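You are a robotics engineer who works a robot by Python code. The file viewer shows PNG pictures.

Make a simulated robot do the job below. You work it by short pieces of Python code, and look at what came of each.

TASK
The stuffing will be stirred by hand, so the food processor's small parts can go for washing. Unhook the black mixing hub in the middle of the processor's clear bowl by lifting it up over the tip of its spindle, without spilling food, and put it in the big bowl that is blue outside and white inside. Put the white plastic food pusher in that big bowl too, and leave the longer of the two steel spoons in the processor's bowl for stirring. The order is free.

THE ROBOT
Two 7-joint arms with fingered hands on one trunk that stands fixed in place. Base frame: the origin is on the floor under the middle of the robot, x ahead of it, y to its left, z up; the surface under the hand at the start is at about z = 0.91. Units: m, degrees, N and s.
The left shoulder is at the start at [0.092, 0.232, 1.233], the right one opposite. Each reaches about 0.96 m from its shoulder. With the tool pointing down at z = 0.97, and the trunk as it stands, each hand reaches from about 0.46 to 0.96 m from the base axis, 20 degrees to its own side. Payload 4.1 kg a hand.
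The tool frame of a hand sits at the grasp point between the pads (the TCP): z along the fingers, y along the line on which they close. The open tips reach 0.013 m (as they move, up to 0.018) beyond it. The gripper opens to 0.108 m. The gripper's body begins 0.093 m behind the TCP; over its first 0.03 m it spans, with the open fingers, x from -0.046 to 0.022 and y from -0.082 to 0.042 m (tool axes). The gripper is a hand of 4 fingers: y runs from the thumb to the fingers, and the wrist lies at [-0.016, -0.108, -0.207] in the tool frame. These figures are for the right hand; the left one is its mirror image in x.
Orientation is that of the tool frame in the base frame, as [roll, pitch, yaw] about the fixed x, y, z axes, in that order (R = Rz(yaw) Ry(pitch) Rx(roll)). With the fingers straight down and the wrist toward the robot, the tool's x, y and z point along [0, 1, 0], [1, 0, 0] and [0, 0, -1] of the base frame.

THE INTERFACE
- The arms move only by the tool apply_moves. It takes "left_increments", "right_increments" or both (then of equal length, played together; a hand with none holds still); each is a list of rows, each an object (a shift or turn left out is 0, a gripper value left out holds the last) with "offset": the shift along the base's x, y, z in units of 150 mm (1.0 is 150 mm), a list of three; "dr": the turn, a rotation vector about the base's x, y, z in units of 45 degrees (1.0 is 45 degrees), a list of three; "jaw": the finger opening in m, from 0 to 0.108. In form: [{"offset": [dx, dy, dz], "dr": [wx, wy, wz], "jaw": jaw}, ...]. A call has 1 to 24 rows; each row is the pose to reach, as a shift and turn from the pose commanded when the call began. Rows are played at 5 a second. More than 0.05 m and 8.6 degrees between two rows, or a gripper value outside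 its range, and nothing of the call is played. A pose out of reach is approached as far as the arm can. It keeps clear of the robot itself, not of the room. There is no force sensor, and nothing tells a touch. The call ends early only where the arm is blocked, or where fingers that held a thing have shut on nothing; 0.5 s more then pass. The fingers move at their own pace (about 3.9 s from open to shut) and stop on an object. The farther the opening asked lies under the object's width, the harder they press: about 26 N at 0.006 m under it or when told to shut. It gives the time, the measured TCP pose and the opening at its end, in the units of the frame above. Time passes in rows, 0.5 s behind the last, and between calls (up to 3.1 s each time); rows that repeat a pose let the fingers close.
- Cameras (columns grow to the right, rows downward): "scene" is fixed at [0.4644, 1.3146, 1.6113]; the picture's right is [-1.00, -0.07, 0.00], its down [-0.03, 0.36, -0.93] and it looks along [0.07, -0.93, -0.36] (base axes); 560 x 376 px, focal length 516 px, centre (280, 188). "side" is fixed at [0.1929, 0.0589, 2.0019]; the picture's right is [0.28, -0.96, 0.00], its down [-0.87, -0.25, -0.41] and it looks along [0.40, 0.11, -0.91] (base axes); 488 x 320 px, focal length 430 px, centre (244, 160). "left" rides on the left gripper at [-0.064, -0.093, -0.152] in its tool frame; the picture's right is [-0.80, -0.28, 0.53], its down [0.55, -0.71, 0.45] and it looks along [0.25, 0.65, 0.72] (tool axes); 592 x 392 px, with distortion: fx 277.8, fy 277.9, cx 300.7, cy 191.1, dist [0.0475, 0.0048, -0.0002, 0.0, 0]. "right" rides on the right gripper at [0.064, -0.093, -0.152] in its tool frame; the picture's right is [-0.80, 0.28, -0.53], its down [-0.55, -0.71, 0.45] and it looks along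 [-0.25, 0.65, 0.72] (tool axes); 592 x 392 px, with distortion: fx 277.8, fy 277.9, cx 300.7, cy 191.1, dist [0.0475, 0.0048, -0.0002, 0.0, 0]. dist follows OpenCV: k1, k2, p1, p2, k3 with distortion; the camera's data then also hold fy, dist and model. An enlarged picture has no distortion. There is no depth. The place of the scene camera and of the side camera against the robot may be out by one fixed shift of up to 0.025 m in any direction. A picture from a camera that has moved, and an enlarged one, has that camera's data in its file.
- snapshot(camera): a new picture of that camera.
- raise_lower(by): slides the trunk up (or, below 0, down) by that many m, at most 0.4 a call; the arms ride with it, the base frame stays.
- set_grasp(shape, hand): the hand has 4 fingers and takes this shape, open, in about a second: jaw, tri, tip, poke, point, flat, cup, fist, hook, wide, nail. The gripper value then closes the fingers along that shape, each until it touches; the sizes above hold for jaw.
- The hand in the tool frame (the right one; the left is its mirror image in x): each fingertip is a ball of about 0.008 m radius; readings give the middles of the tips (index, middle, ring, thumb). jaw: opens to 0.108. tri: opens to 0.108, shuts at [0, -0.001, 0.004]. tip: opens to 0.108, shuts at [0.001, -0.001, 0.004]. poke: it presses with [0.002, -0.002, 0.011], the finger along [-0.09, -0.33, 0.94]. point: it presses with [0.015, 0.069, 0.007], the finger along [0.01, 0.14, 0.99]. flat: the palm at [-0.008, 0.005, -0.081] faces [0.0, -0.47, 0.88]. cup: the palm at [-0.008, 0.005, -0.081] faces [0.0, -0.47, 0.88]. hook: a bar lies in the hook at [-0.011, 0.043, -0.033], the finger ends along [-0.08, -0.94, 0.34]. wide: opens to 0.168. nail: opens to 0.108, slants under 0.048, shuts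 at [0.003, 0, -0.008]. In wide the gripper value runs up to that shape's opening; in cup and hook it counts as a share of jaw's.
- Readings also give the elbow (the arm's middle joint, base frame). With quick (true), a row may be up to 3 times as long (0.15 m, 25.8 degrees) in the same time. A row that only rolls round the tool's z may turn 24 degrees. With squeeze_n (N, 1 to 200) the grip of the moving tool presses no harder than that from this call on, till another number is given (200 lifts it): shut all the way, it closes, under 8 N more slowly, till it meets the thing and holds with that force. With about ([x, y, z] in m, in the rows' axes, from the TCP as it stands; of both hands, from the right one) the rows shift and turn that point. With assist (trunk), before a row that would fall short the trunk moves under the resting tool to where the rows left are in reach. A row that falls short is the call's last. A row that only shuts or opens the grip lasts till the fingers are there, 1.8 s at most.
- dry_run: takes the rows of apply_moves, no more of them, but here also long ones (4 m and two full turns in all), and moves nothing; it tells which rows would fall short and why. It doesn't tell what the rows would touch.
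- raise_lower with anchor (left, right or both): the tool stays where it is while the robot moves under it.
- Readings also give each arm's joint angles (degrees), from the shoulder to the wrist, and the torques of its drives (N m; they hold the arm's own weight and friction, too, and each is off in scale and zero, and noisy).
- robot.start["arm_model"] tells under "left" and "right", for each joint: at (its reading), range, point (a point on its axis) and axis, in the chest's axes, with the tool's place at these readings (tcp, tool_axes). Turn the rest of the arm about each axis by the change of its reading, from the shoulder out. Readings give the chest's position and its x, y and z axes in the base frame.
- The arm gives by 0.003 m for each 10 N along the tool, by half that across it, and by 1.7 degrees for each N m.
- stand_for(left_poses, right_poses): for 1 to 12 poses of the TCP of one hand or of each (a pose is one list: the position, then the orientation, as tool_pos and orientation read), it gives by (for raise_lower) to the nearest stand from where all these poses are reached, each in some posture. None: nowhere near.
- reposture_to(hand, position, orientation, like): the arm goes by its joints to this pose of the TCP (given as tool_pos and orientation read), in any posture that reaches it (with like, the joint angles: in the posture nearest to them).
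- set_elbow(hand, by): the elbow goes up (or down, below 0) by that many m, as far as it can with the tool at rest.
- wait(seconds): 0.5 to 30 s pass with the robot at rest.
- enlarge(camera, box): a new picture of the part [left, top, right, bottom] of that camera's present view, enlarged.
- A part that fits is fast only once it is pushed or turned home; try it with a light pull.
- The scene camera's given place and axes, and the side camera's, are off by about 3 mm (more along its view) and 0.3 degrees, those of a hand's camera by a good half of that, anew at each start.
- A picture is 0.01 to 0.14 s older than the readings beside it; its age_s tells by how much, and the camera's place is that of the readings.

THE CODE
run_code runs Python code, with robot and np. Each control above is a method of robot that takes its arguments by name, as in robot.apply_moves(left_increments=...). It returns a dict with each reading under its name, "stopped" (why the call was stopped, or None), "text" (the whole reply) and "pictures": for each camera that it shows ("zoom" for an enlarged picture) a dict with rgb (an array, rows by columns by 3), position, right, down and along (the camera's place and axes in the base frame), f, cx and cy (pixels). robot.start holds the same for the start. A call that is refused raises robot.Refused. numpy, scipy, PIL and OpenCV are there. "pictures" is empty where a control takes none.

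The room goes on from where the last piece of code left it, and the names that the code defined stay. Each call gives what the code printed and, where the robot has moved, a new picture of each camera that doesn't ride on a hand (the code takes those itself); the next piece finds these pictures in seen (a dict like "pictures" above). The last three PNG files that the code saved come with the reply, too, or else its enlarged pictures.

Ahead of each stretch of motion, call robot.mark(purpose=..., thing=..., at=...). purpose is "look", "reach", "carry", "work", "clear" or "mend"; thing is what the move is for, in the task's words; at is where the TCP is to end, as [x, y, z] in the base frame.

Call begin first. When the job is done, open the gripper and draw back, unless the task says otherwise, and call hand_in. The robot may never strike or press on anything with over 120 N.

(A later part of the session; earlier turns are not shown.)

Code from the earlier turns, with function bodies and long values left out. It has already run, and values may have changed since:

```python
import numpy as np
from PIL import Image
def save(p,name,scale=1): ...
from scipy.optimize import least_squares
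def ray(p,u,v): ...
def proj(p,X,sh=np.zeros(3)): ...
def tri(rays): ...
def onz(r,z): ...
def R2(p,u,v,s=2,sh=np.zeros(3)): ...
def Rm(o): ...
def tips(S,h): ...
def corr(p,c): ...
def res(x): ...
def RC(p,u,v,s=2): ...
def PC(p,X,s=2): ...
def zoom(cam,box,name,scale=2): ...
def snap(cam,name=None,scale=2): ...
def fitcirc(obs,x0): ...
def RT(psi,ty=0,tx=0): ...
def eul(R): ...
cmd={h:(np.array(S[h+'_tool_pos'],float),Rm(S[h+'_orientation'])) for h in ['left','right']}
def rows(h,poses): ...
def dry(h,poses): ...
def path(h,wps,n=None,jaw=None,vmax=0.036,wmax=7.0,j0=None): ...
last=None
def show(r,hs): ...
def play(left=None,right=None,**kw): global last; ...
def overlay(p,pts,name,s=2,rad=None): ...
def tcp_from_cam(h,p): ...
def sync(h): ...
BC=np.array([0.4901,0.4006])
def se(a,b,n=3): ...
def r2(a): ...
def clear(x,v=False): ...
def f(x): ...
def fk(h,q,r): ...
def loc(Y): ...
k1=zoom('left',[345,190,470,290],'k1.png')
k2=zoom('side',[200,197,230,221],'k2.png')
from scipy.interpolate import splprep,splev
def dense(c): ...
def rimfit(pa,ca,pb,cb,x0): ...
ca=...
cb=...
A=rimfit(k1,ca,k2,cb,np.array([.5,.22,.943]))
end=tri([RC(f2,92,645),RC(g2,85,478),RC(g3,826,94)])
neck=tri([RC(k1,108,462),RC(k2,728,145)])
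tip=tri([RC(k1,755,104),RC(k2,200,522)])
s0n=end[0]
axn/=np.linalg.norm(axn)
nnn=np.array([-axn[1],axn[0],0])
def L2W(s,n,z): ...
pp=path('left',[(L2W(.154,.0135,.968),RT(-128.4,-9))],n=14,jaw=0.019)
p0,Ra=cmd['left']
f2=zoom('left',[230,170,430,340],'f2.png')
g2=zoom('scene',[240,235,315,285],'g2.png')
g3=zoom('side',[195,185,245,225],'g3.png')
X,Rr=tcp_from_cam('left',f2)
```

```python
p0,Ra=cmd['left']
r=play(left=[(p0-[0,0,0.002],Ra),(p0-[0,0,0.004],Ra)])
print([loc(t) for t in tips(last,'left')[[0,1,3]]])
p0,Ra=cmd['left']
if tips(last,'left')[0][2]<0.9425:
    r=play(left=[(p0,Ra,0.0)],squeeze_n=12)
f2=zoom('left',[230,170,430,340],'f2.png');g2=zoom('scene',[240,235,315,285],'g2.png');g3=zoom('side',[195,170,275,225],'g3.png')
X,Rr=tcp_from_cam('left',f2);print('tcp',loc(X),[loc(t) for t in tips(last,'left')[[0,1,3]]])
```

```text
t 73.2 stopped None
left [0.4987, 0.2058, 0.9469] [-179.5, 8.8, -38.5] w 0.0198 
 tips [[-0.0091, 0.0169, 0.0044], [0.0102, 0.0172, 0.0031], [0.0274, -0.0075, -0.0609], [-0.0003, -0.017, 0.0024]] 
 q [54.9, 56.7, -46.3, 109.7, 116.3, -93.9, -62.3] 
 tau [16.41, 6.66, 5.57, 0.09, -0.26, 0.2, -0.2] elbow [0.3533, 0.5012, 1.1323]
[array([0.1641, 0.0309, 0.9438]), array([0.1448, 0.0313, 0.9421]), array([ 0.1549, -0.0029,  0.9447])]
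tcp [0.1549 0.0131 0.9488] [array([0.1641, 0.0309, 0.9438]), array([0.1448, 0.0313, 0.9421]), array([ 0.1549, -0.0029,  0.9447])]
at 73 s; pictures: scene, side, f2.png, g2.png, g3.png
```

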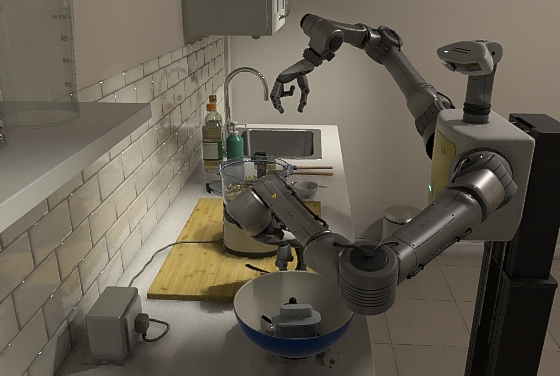

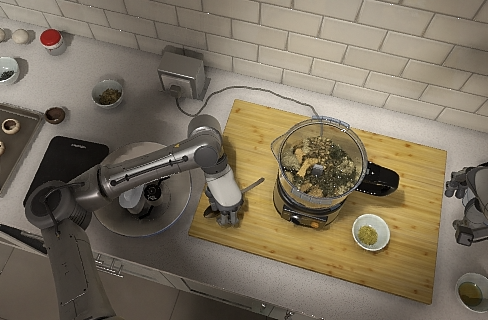

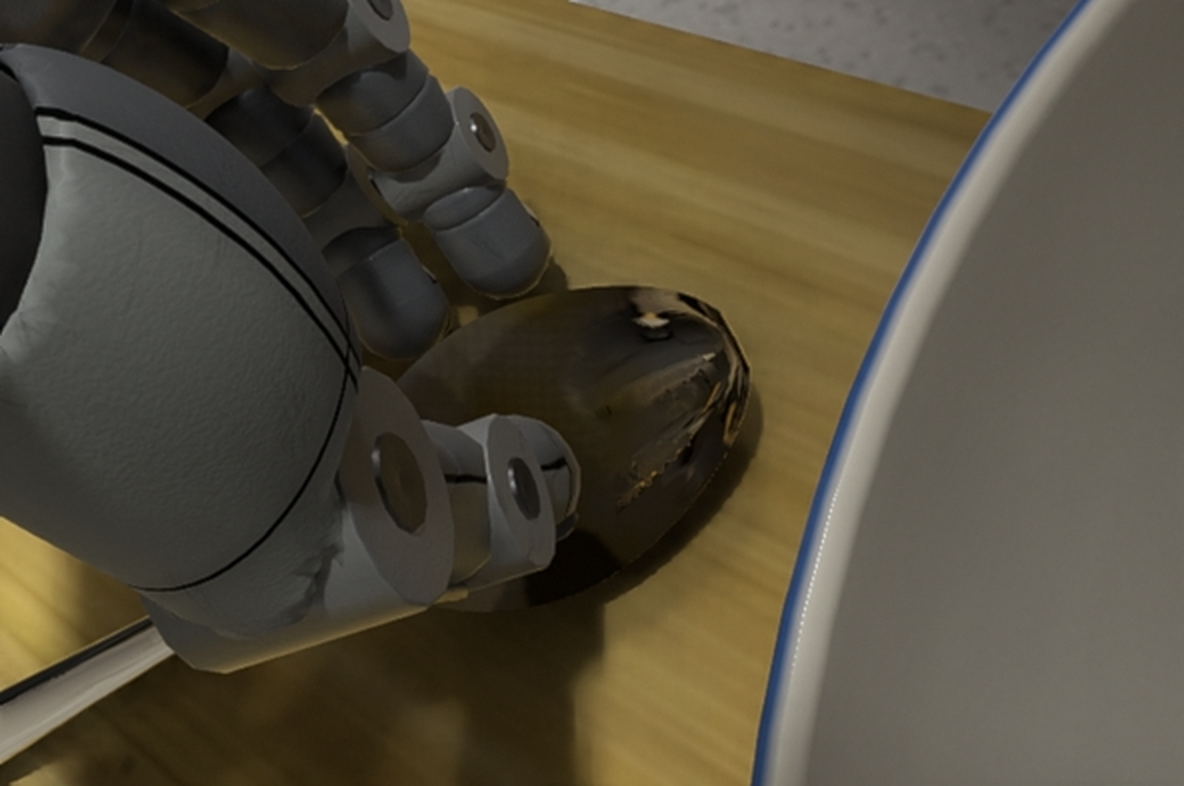

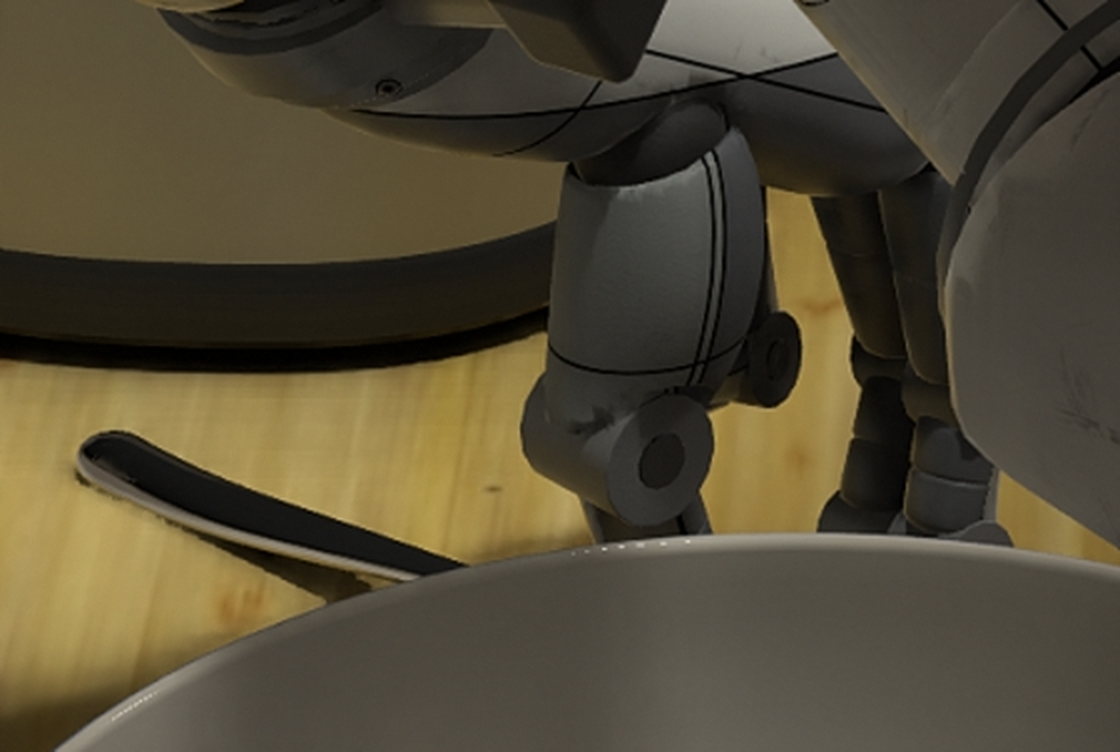

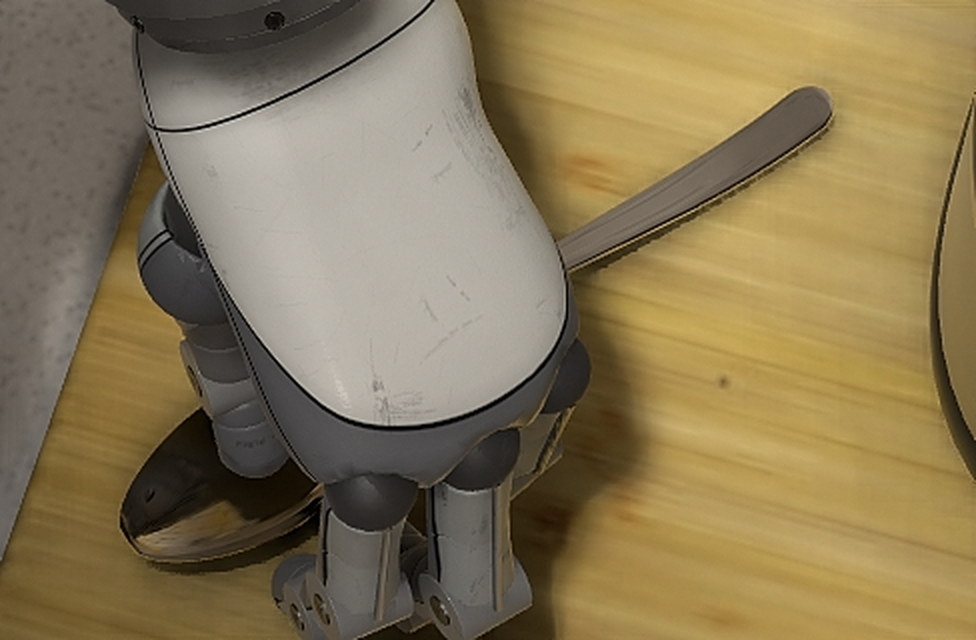

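```python
p0,Ra=cmd['left']
r=play(left=path('left',[(p0+[0,0,0.003],RT(-128.4,-6,6))],n=4))
print([loc(t) for t in tips(last,'left')[[0,1,3]]])
f2=zoom('left',[230,170,430,340],'f2.png');g3=zoom('side',[195,170,275,225],'g3.png')
```

```text
t 74.5 stopped None
left [0.4981, 0.2057, 0.9466] [-173.9, 6.0, -38.3] w 0.021 
 tips [[-0.0091, 0.0169, 0.0044], [0.0102, 0.0172, 0.0031], [0.0274, -0.0075, -0.0609], [0.0014, -0.0184, 0.0034]] 
 q [54.9, 57.9, -46.9, 115.2, 110.9, -91.9, -60.1] 
 tau [19.3, 8.02, 9.51, 0.69, -0.21, 0.08, -0.02] elbow [0.3512, 0.5026, 1.1349]
[array([0.1644, 0.0309, 0.9414]), array([0.1451, 0.0313, 0.9407]), array([ 0.1535, -0.0041,  0.945 ])]
at 74 s; pictures: scene, side, f2.png, g3.png
```

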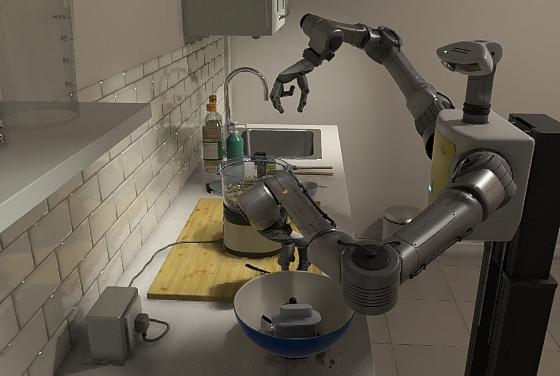

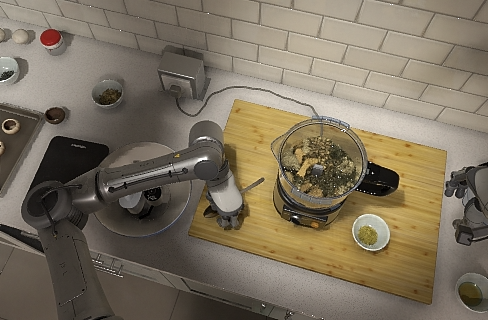

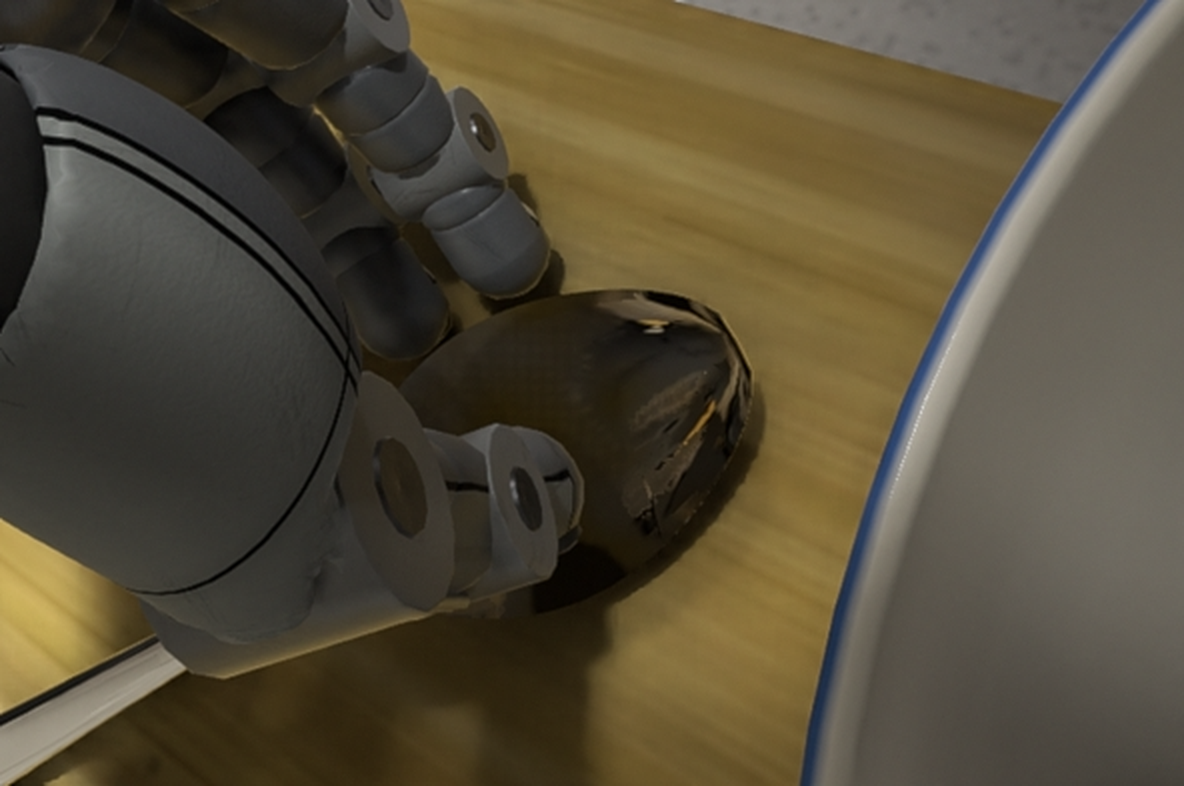

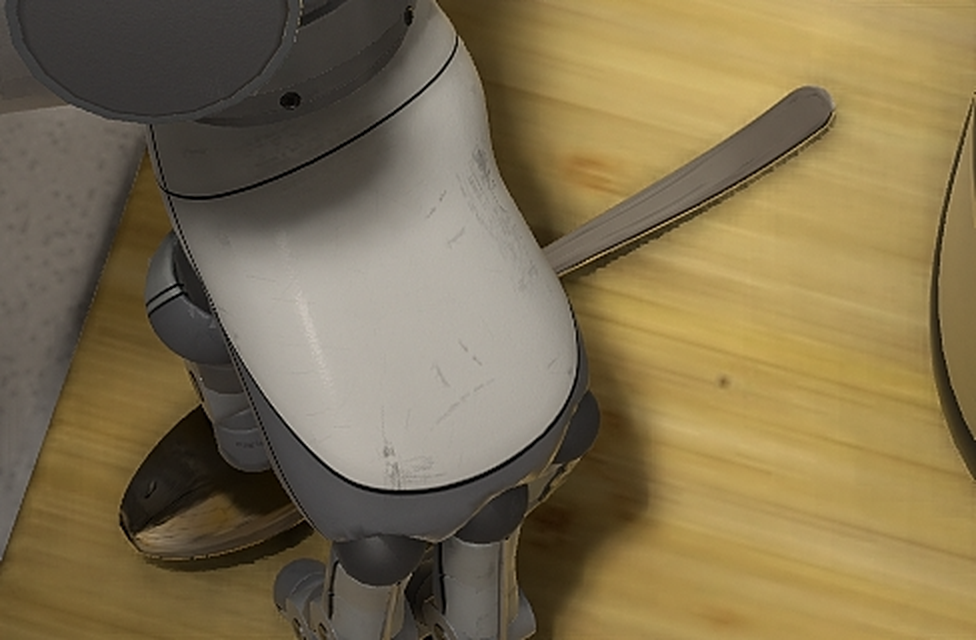

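```python
p0,Ra=cmd['left']
r=play(left=[(p0+[0,0,0.0005],Ra,0.0)],squeeze_n=14)
print([loc(t) for t in tips(last,'left')[[0,1,3]]])
f2=zoom('left',[230,170,430,340],'f2.png');g2=zoom('scene',[240,235,315,285],'g2.png');g3=zoom('side',[195,170,275,225],'g3.png')
```

```text
t 76.4 stopped None
left [0.4979, 0.2079, 0.9489] [-173.6, 5.8, -38.2] w 0.0009 
 tips [[-0.0087, 0.0086, 0.0039], [0.0095, 0.0068, 0.004], [0.0265, -0.0079, -0.0648], [-0.0016, -0.005, 0.0023]] 
 q [55.1, 58.0, -46.8, 115.3, 111.0, -92.0, -59.9] 
 tau [18.1, 7.06, 7.02, 0.85, -0.31, 0.33, -0.13] elbow [0.3473, 0.505, 1.1388]
[array([0.1654, 0.0211, 0.945 ]), array([0.1473, 0.0192, 0.9432]), array([0.158 , 0.0077, 0.9473])]
at 76 s; pictures: scene, side, f2.png, g2.png, g3.png
```

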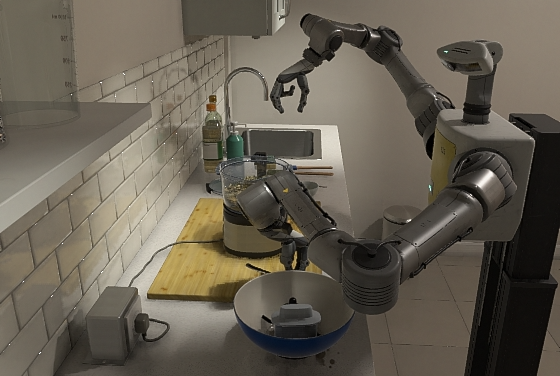

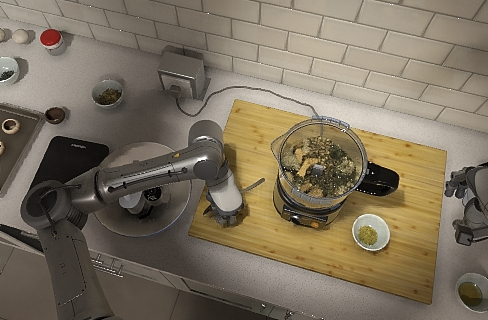

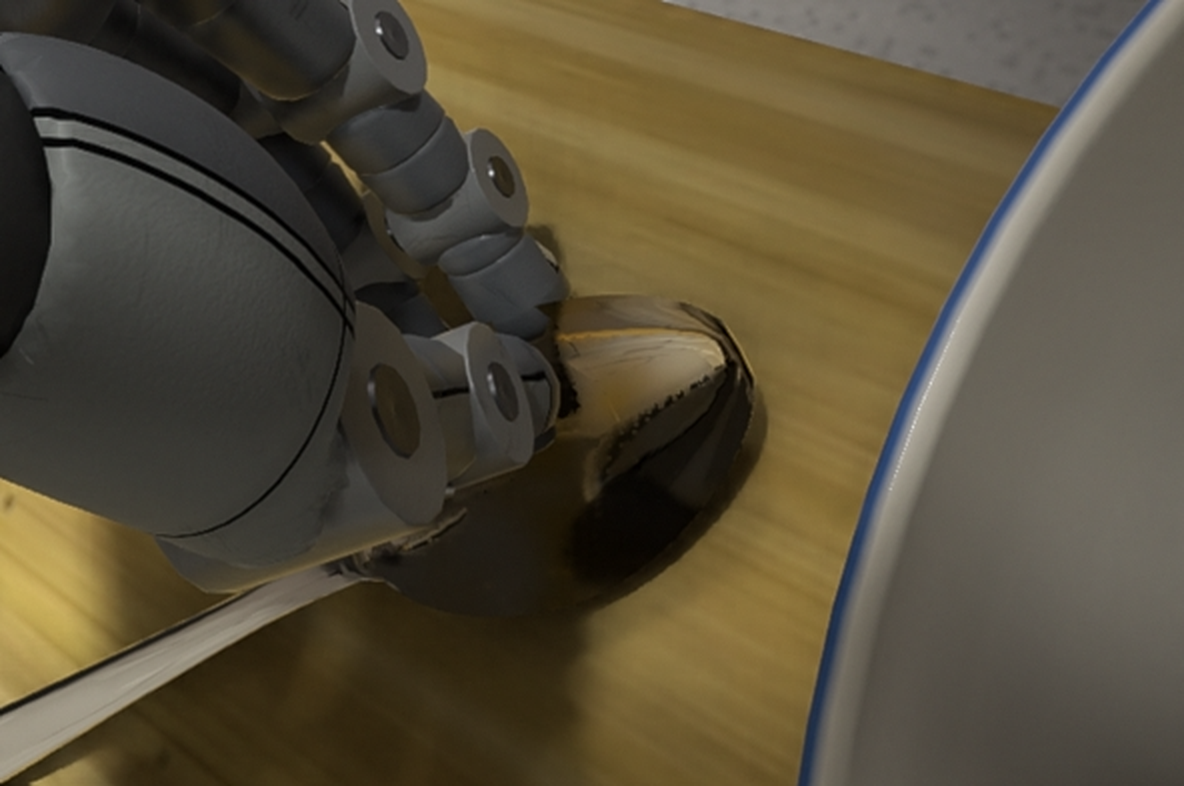

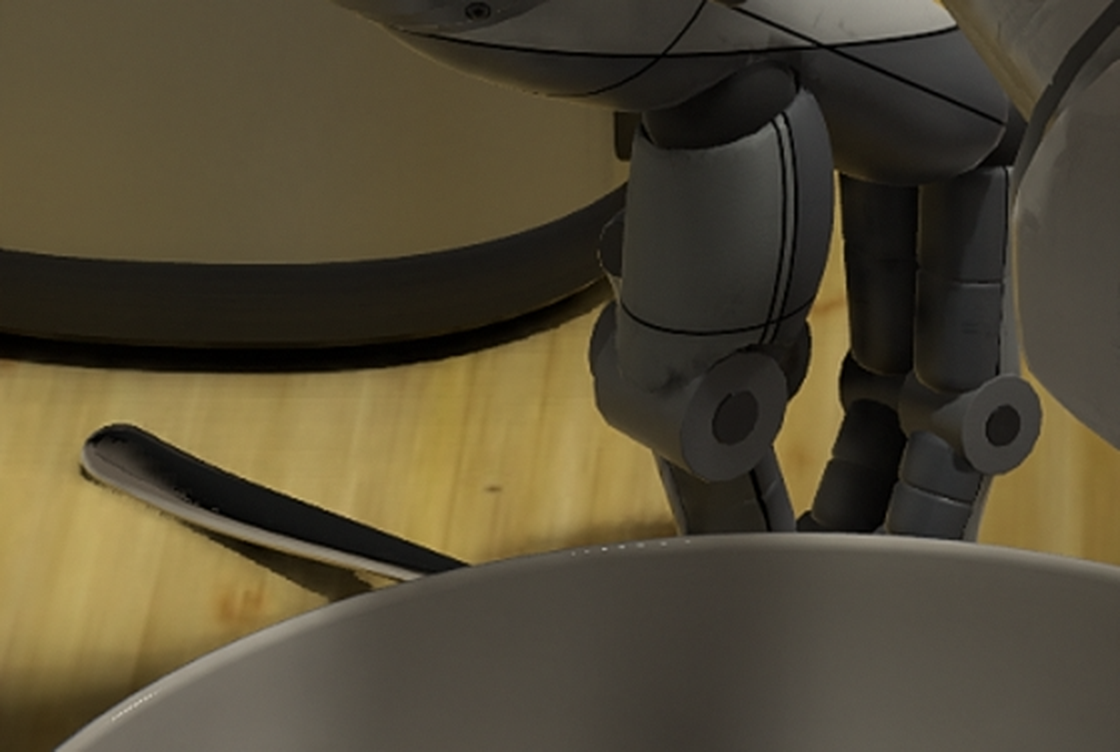

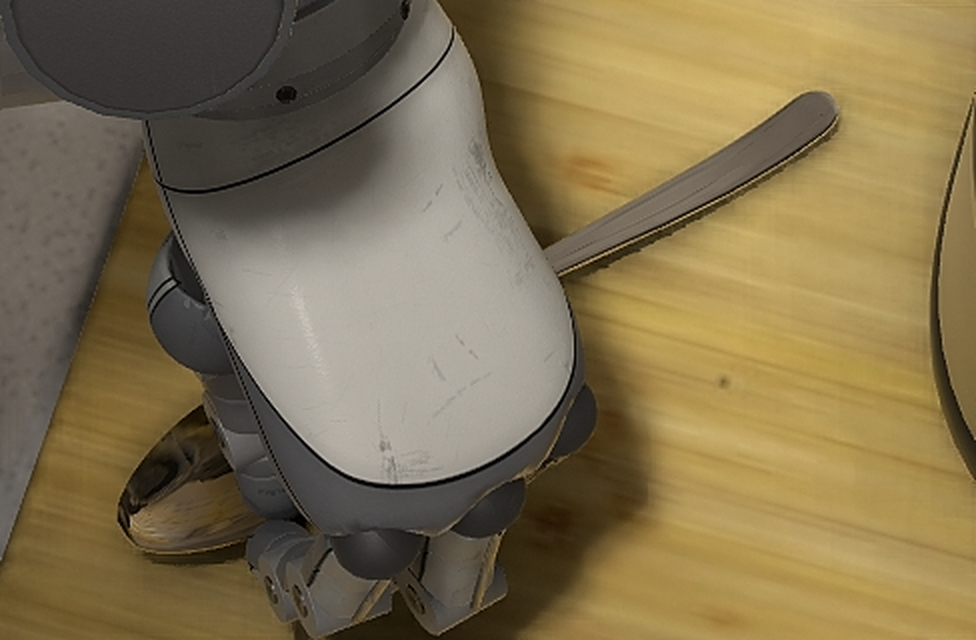

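```python
robot.mark(purpose='carry',thing="longer steel spoon, into the processor's bowl",at=[0.60,-0.02,1.13])
f0=zoom('left',[275,205,365,275],'f0.png')
a=(np.asarray(f0['rgb'])/255.)**0.6*255; Image.fromarray(a.astype(np.uint8)).resize((a.shape[1]*2,a.shape[0]*2),Image.LANCZOS).save('f0.png')
p0,Ra=cmd['left']
r=play(left=[(p0+[0,0,z],Ra) for z in (0.003,0.007,0.012,0.018,0.024)])
f1=zoom('left',[170,170,430,380],'f1.png');d2=zoom('scene',[240,235,315,285],'d2.png')
```

```text
t 77.9 stopped None
left [0.4993, 0.206, 0.9715] [-173.9, 6.0, -38.2] w 0.0012 
 tips [[-0.0084, 0.0085, 0.0032], [0.0106, 0.0062, 0.005], [0.0266, -0.0035, -0.0708], [-0.0016, -0.005, 0.0023]] 
 q [56.7, 58.7, -45.4, 115.4, 113.5, -93.2, -58.8] 
 tau [20.57, 7.4, 9.37, 0.16, -0.11, 0.04, -0.06] elbow [0.3535, 0.5064, 1.1465]
at 78 s; pictures: scene, side, f0.png, f1.png, d2.png
```

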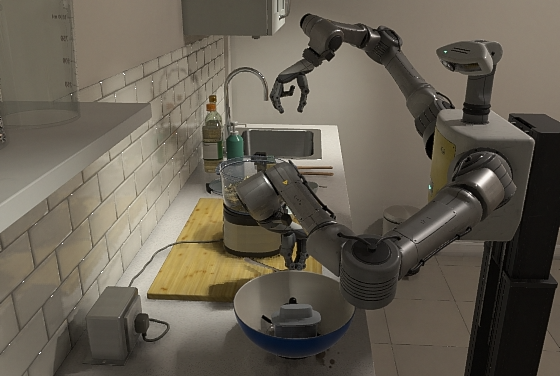

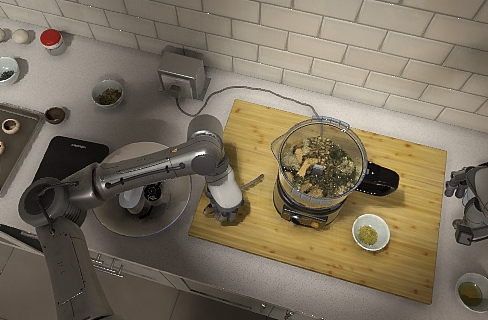

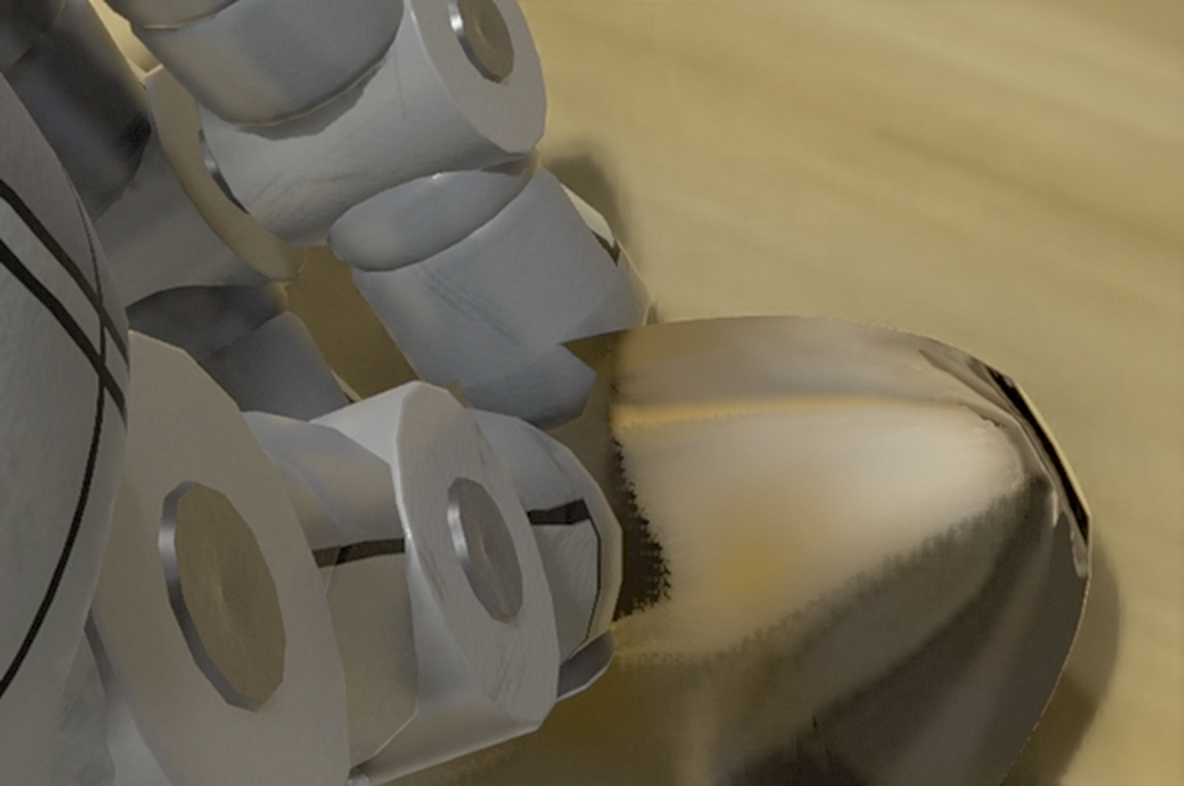

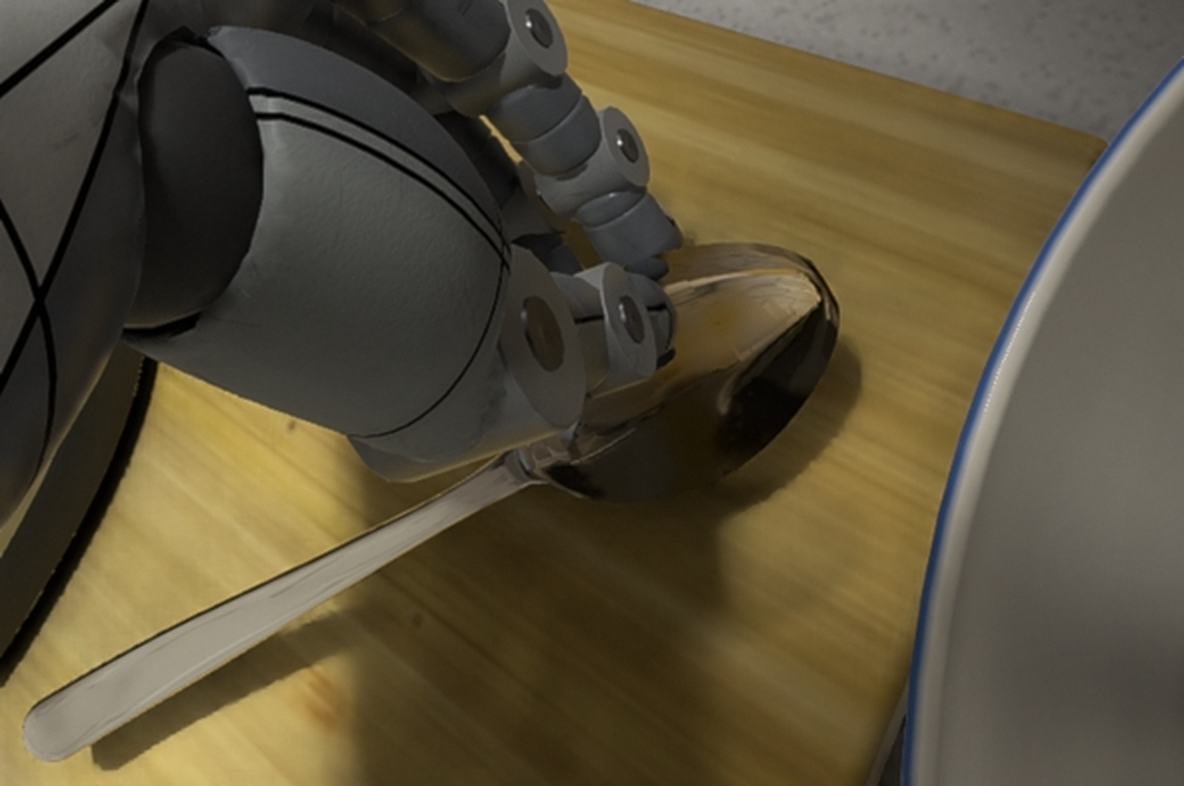

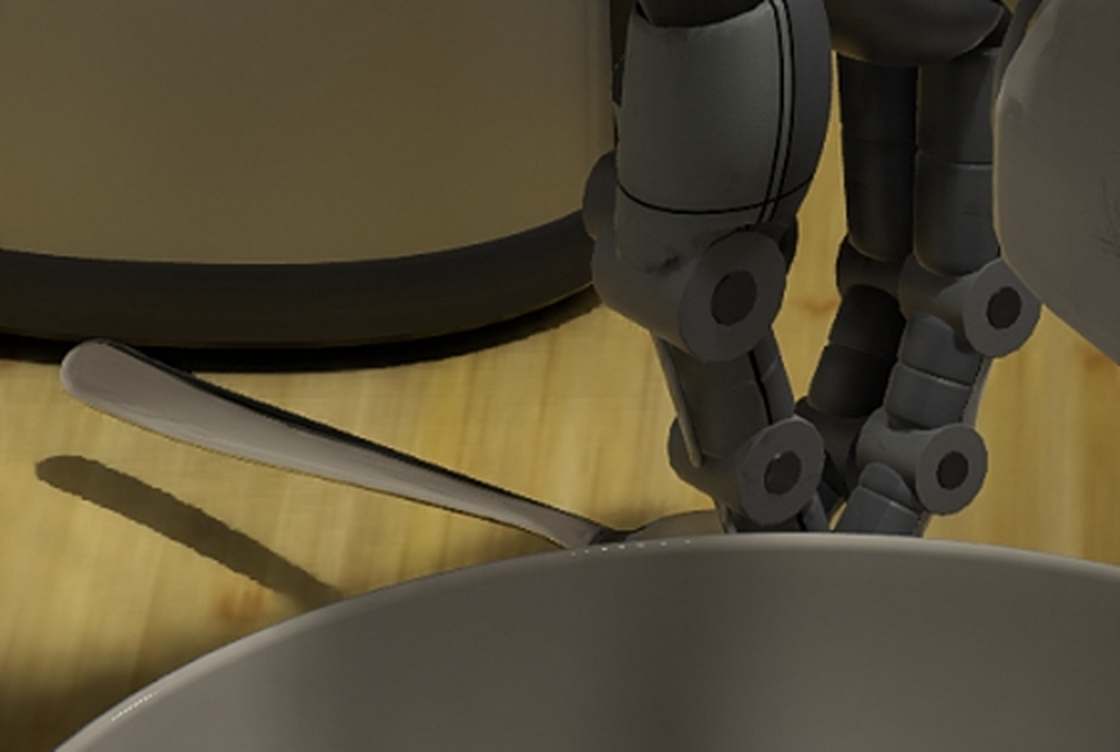

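```python
g3=zoom('side',[195,165,275,222],'g3.png');m1=zoom('side',[272,112,372,212],'m1.png');m2=zoom('right',[0,0,200,170],'m2.png')
```

```text
at 78 s; pictures: g3.png, m1.png, m2.png
```

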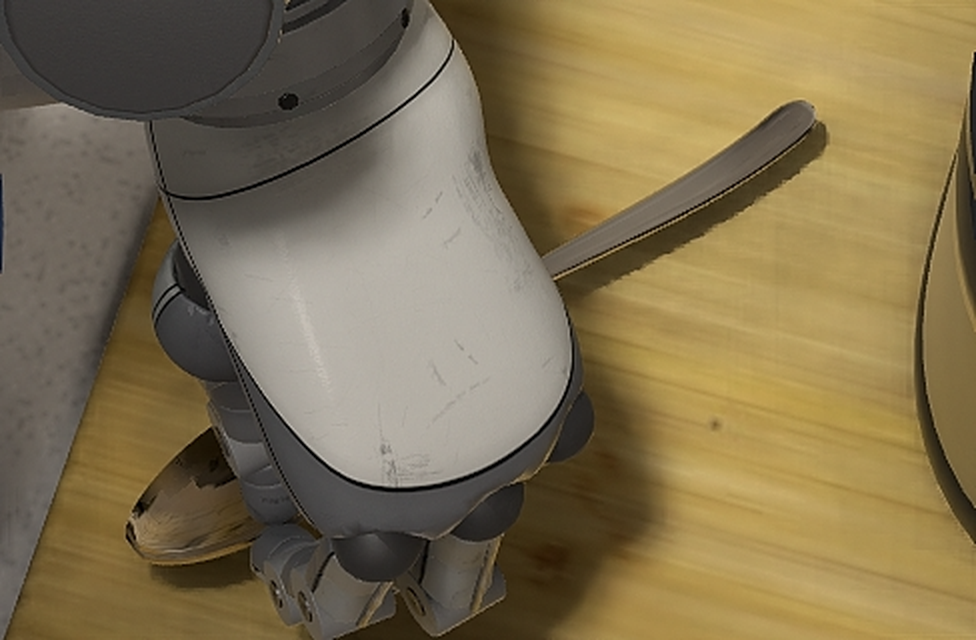

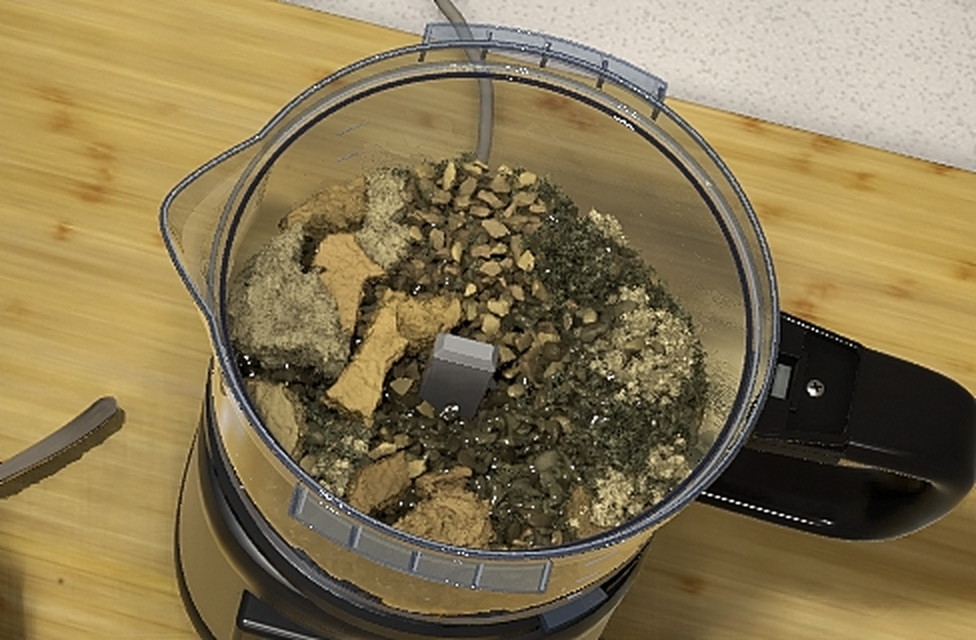

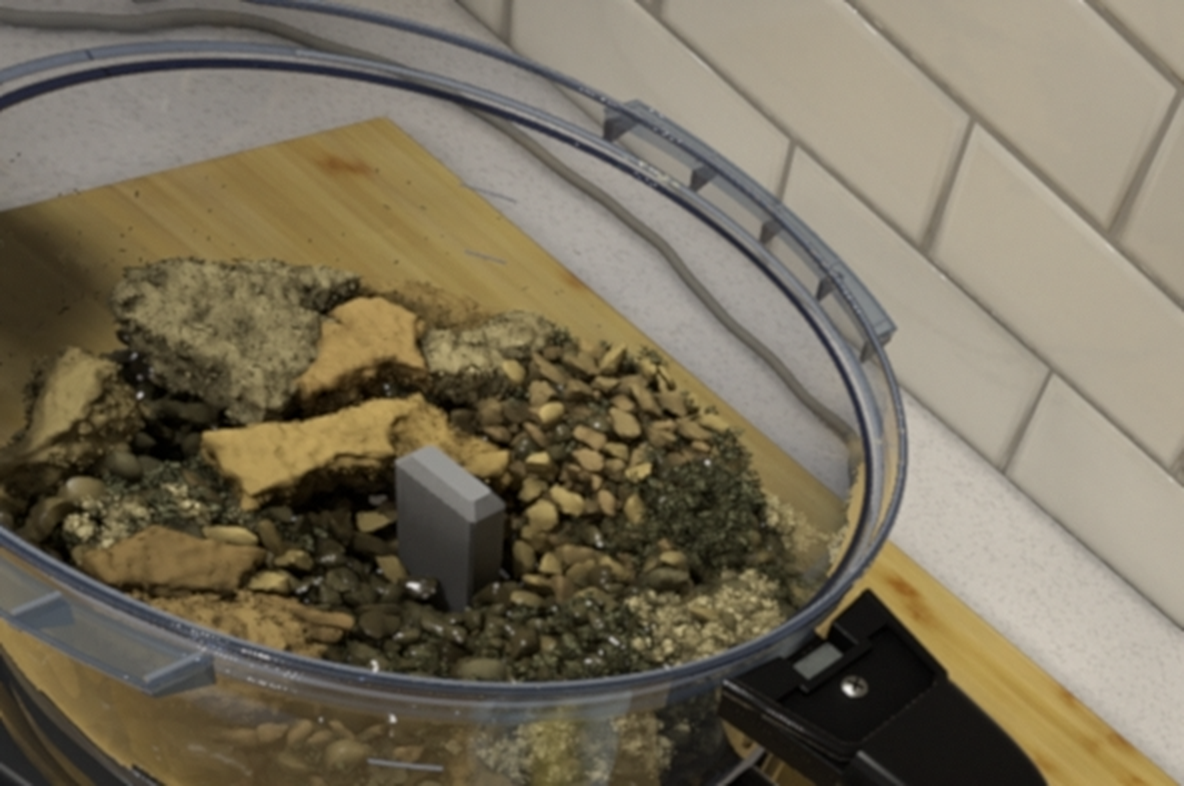

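```python
from scipy.ndimage import gaussian_filter,map_coordinates
gx=np.arange(-.085,.0851,.001);GX,GY=np.meshgrid(gx,gx,indexing='ij');zs=np.arange(1.06,1.125,.001)
def samp(p,z):
    uv=PC(p,np.stack([GX+.616,GY,np.full_like(GX,z)],-1),1)-0.5;im=np.asarray(p['rgb']).astype(float)[...,:2].mean(2)
    I=map_coordinates(gaussian_filter(im,1),[uv[...,1],uv[...,0]],order=1);return I-gaussian_filter(I,8)
sc=[]
for z in zs:
    A_,B_=samp(m1,z),samp(m2,z);g_=lambda I:gaussian_filter(I,6);sc.append(g_(A_*B_)/np.sqrt(g_(A_*A_)*g_(B_*B_)+1e-6))
sc=np.array(sc);H=zs[sc.argmax(0)];Q=sc.max(0)
print('      '+' '.join('%5d'%round(gx[j]*1000) for j in range(155,10,-10)))
for i in range(155,10,-10): print('%5d '%round(gx[i]*1000)+' '.join('%5d'%round((H[i,j]-1)*1000) if Q[i,j]>.35 and np.hypot(gx[i],gx[j])<.08 else '    .' for j in range(155,10,-10)))
print('spindle',tri([RC(m1,465,348),RC(m2,450,474)]),'screw',tri([RC(m1,815,388),RC(m2,854,686)]))
X,Rr=tcp_from_cam('left',f1)
end=tri([RC(f1,28,741),RC(d2,72,352),RC(g3,810,106)]);tip=tri([RC(f1,825,285),RC(g3,131,537)]);neck=tri([RC(f1,523,465),RC(d2,600,541)])
for n_,Y in dict(end=end,tip=tip,neck=neck).items(): print(n_,loc(Y[0]),Y[1],(Rr.T@(Y[0]-X)).round(4))
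print(loc(X))
```

```text
70    60    50    40    30    20    10     0   -10   -20   -30   -40   -50   -60   -70
   70     .     .     .     .    95    97    97    98    97    96    97     .     .     .     .
   60     .     .    93    95    96    98    98    98    98    97   100   101    91     .     .
   50     .    99    96    96    97    98   100    98    98   100   101    92    93    94     .
   40     .    99    99    98    99    98    99    96    96    97    98    98    95    98     .
   30    99    99   100   101   100    95    97    96    93    92    91   102    99   101   103
   20   100   100   100   101    99    98    98    97    92    92    91   124   100   102   107
   10   102   101   101   100    99    99    98    99     .     .   124     .   102   104   106
    0   101   102   101    99    98    96    96   106   108    85    86   100   105   105   116
  -10   102   103   100    99    97    95    98   109   109    85     .    95     .     .     .
  -20    80    95    97    97    96    95    97   109     .     .    93    96     .   122   121
  -30    76   105    97    97    95    95    98    91    92    92    93     .   100   100   123
  -40     .   105   105    97    97    96    95    94    94    93     .     .   100    92     .
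  -50     .   115     .    96    98    98    97   106    98     .     .     .     .     .     .
  -60     .     .    67    68     .    99   102   105   106   106     .     .     .     .     .
  -70     .     .     .     .    76    77     .    60     .     .     .     .     .     .     .
spindle (array([6.17133464e-01, 1.27581183e-04, 1.11066991e+00]), [0.0004, 0.0004]) screw (array([ 0.61409216, -0.11141758,  1.15445963]), [0.0002, 0.0002])
end [ 1.000e-04 -2.600e-03  9.513e-01] [0.0013, 0.0011, 0.0004] [ 0.1564 -0.0156  0.0053]
tip [ 0.1886 -0.0021  0.9674] [0.0002, 0.0002] [-0.0328 -0.0151  0.0087]
neck [ 0.1256 -0.0029  0.9614] [0.0, 0.0] [ 0.0305 -0.0158  0.0082]
[0.1552 0.0138 0.971 ]
at 78 s; pictures: none, as the robot has not moved
```

```python
PCn=np.array([.616,0])
hand=np.array([[-.009,.017,.004,.011],[-.010,.030,-.014,.012],[-.011,.040,-.037,.013],[-.012,.030,-.082,.013],[.01,.017,.004,.011],[.01,.033,-.012,.012],[.01,.046,-.034,.013],[.01,.034,-.08,.013],[.032,.035,-.04,.014],[.033,.03,-.084,.014],[.028,.0,-.04,.013],[0,-.018,.003,.011],[.002,-.028,-.02,.013],[.005,-.036,-.05,.017],[.006,-.033,-.08,.02],[-.064,-.093,-.152,.025]])
spoon=np.array([[x,-.0145,np.interp(x,[.03,.06,.126,.156],[.008,.006,.011,.006]),.005] for x in np.linspace(.03,.152,14)]+[[-.028,-.015,.011,.006],[-.015,-.019,.014,.008],[0,-.021,.015,.008],[0,-.028,.019,.004],[0,-.005,.008,.008],[.015,-.014,.012,.01]])
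def shell():
    pts=[]
    for z in np.arange(.93,1.1621,.004):
        for Rr_ in ([.085,.092] if z<1.15 else [.089,.096]): pts.append(np.c_[PCn[0]+Rr_*np.cos(th2),Rr_*np.sin(th2),np.full(len(th2),z)])
    for z in (1.145,1.162):
        pts+= [np.linspace([.645,.092,z],[.614,.115,z],10),np.linspace([.585,.092,z],[.614,.115,z],10),np.linspace([.516,-.04,z-.005],[.51,.04,z-.005],20)]
    pts.append(np.c_[BC[0]+.125*np.cos(th2),BC[1]+.125*np.sin(th2),np.full(len(th2),1.008)])
    return np.vstack(pts)
th2=np.linspace(0,2*np.pi,200);from scipy.spatial import cKDTree
KD=cKDTree(shell());KS=cKDTree([[.617+a,b,1.111] for a in(-.005,0,.005) for b in np.linspace(-.011,.011,7)])
def clr(p,R): return [round(float((K_.query(p+M[:,:3]@R.T)[0]-M[:,3]).min()),3) for K_ in (KD,KS) for M in (hand,spoon)]
psi=-100;Rh=RT(psi);Rp=RT(psi,25,8)
fin=np.r_[PCn,1.126]+Rh[:,0]*-0.028+Rh[:,1]*-0.015;print(fin,clr(fin,Rp),(fin+spoon[:,:3]@Rp.T)[[13,14,15,16]].round(3))
sync('left');p0,Ra=cmd['left']
pp=path('left',[(p0+[0,0,.07],RT(-122,-4,6)),([.505,.195,1.165],RT(-109,7,7)),([.55,.11,1.232],RT(-103,17,8)),([fin[0],fin[1],1.19],Rp)],n=24)
print([clr(q[0],q[1])[:2] for q in pp]);print([clr(np.r_[fin[:2],z],Rp) for z in (1.17,1.15,1.14,1.13)])
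rr=dry('left',pp[1::2]+[(fin,Rp)])
```

```text
[0.59103011 0.01963427 1.126     ] [0.013, 0.002, 0.007, 0.014] [[0.731 0.01  1.186]
 [0.573 0.04  1.106]
 [0.586 0.042 1.109]
 [0.6   0.041 1.115]]
[[0.041, 0.029], [0.041, 0.03], [0.04, 0.032], [0.041, 0.034], [0.044, 0.034], [0.049, 0.038], [0.061, 0.047], [0.077, 0.053], [0.076, 0.055], [0.074, 0.047], [0.076, 0.05], [0.08, 0.054], [0.077, 0.06], [0.069, 0.067], [0.061, 0.072], [0.056, 0.063], [0.049, 0.055], [0.044, 0.042], [0.041, 0.032], [0.04, 0.023], [0.039, 0.02], [0.04, 0.022], [0.042, 0.024], [0.042, 0.025]]
[[0.03, 0.021, 0.046, 0.049], [0.019, 0.02, 0.028, 0.031], [0.017, 0.015, 0.019, 0.023], [0.014, 0.005, 0.01, 0.016]]
every row is in reach
left fingertips at the last pose, as now bent (base frame): [[0.584, 0.013, 1.117], [0.602, 0.012, 1.124], [0.585, 0.014, 1.2], [0.591, 0.025, 1.123]]
at 78 s; pictures: scene, side
```

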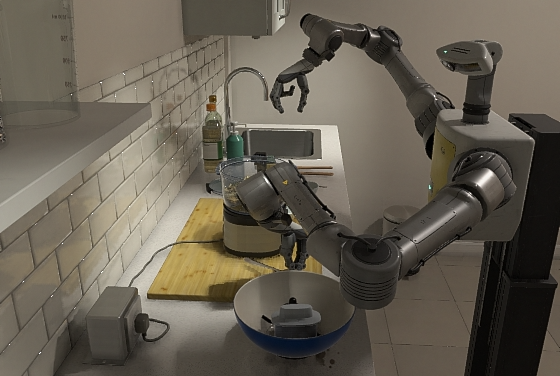

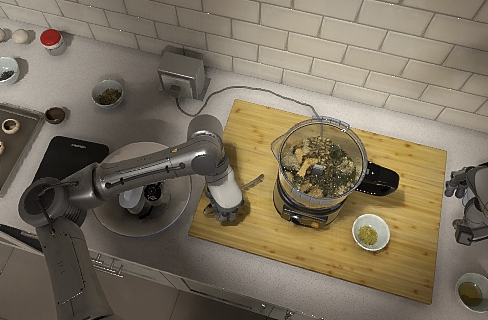

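```python
robot.mark(purpose='carry',thing="longer steel spoon, into the processor's bowl",at=[float(v) for v in fin])
r=play(left=pp)
f1=zoom('left',[170,170,430,380],'f1.png');d2=zoom('scene',[195,110,315,215],'d2.png');m2=zoom('right',[0,0,200,170],'m2.png')
```

```text
t 83.3 stopped None
left [0.5912, 0.0192, 1.1875] [-171.8, -24.6, -10.1] w 0.0006 
 tips [[-0.0093, 0.0079, 0.004], [0.0106, 0.0062, 0.005], [0.0266, -0.0035, -0.0708], [-0.0016, -0.005, 0.0023]] 
 q [82.4, 48.1, -46.5, 118.6, 88.0, -76.9, -17.5] 
 tau [21.74, 5.9, 9.22, -2.15, -1.37, 0.69, -0.05] elbow [0.4338, 0.4106, 1.2565]
at 83 s; pictures: scene, side, f1.png, d2.png, m2.png
```

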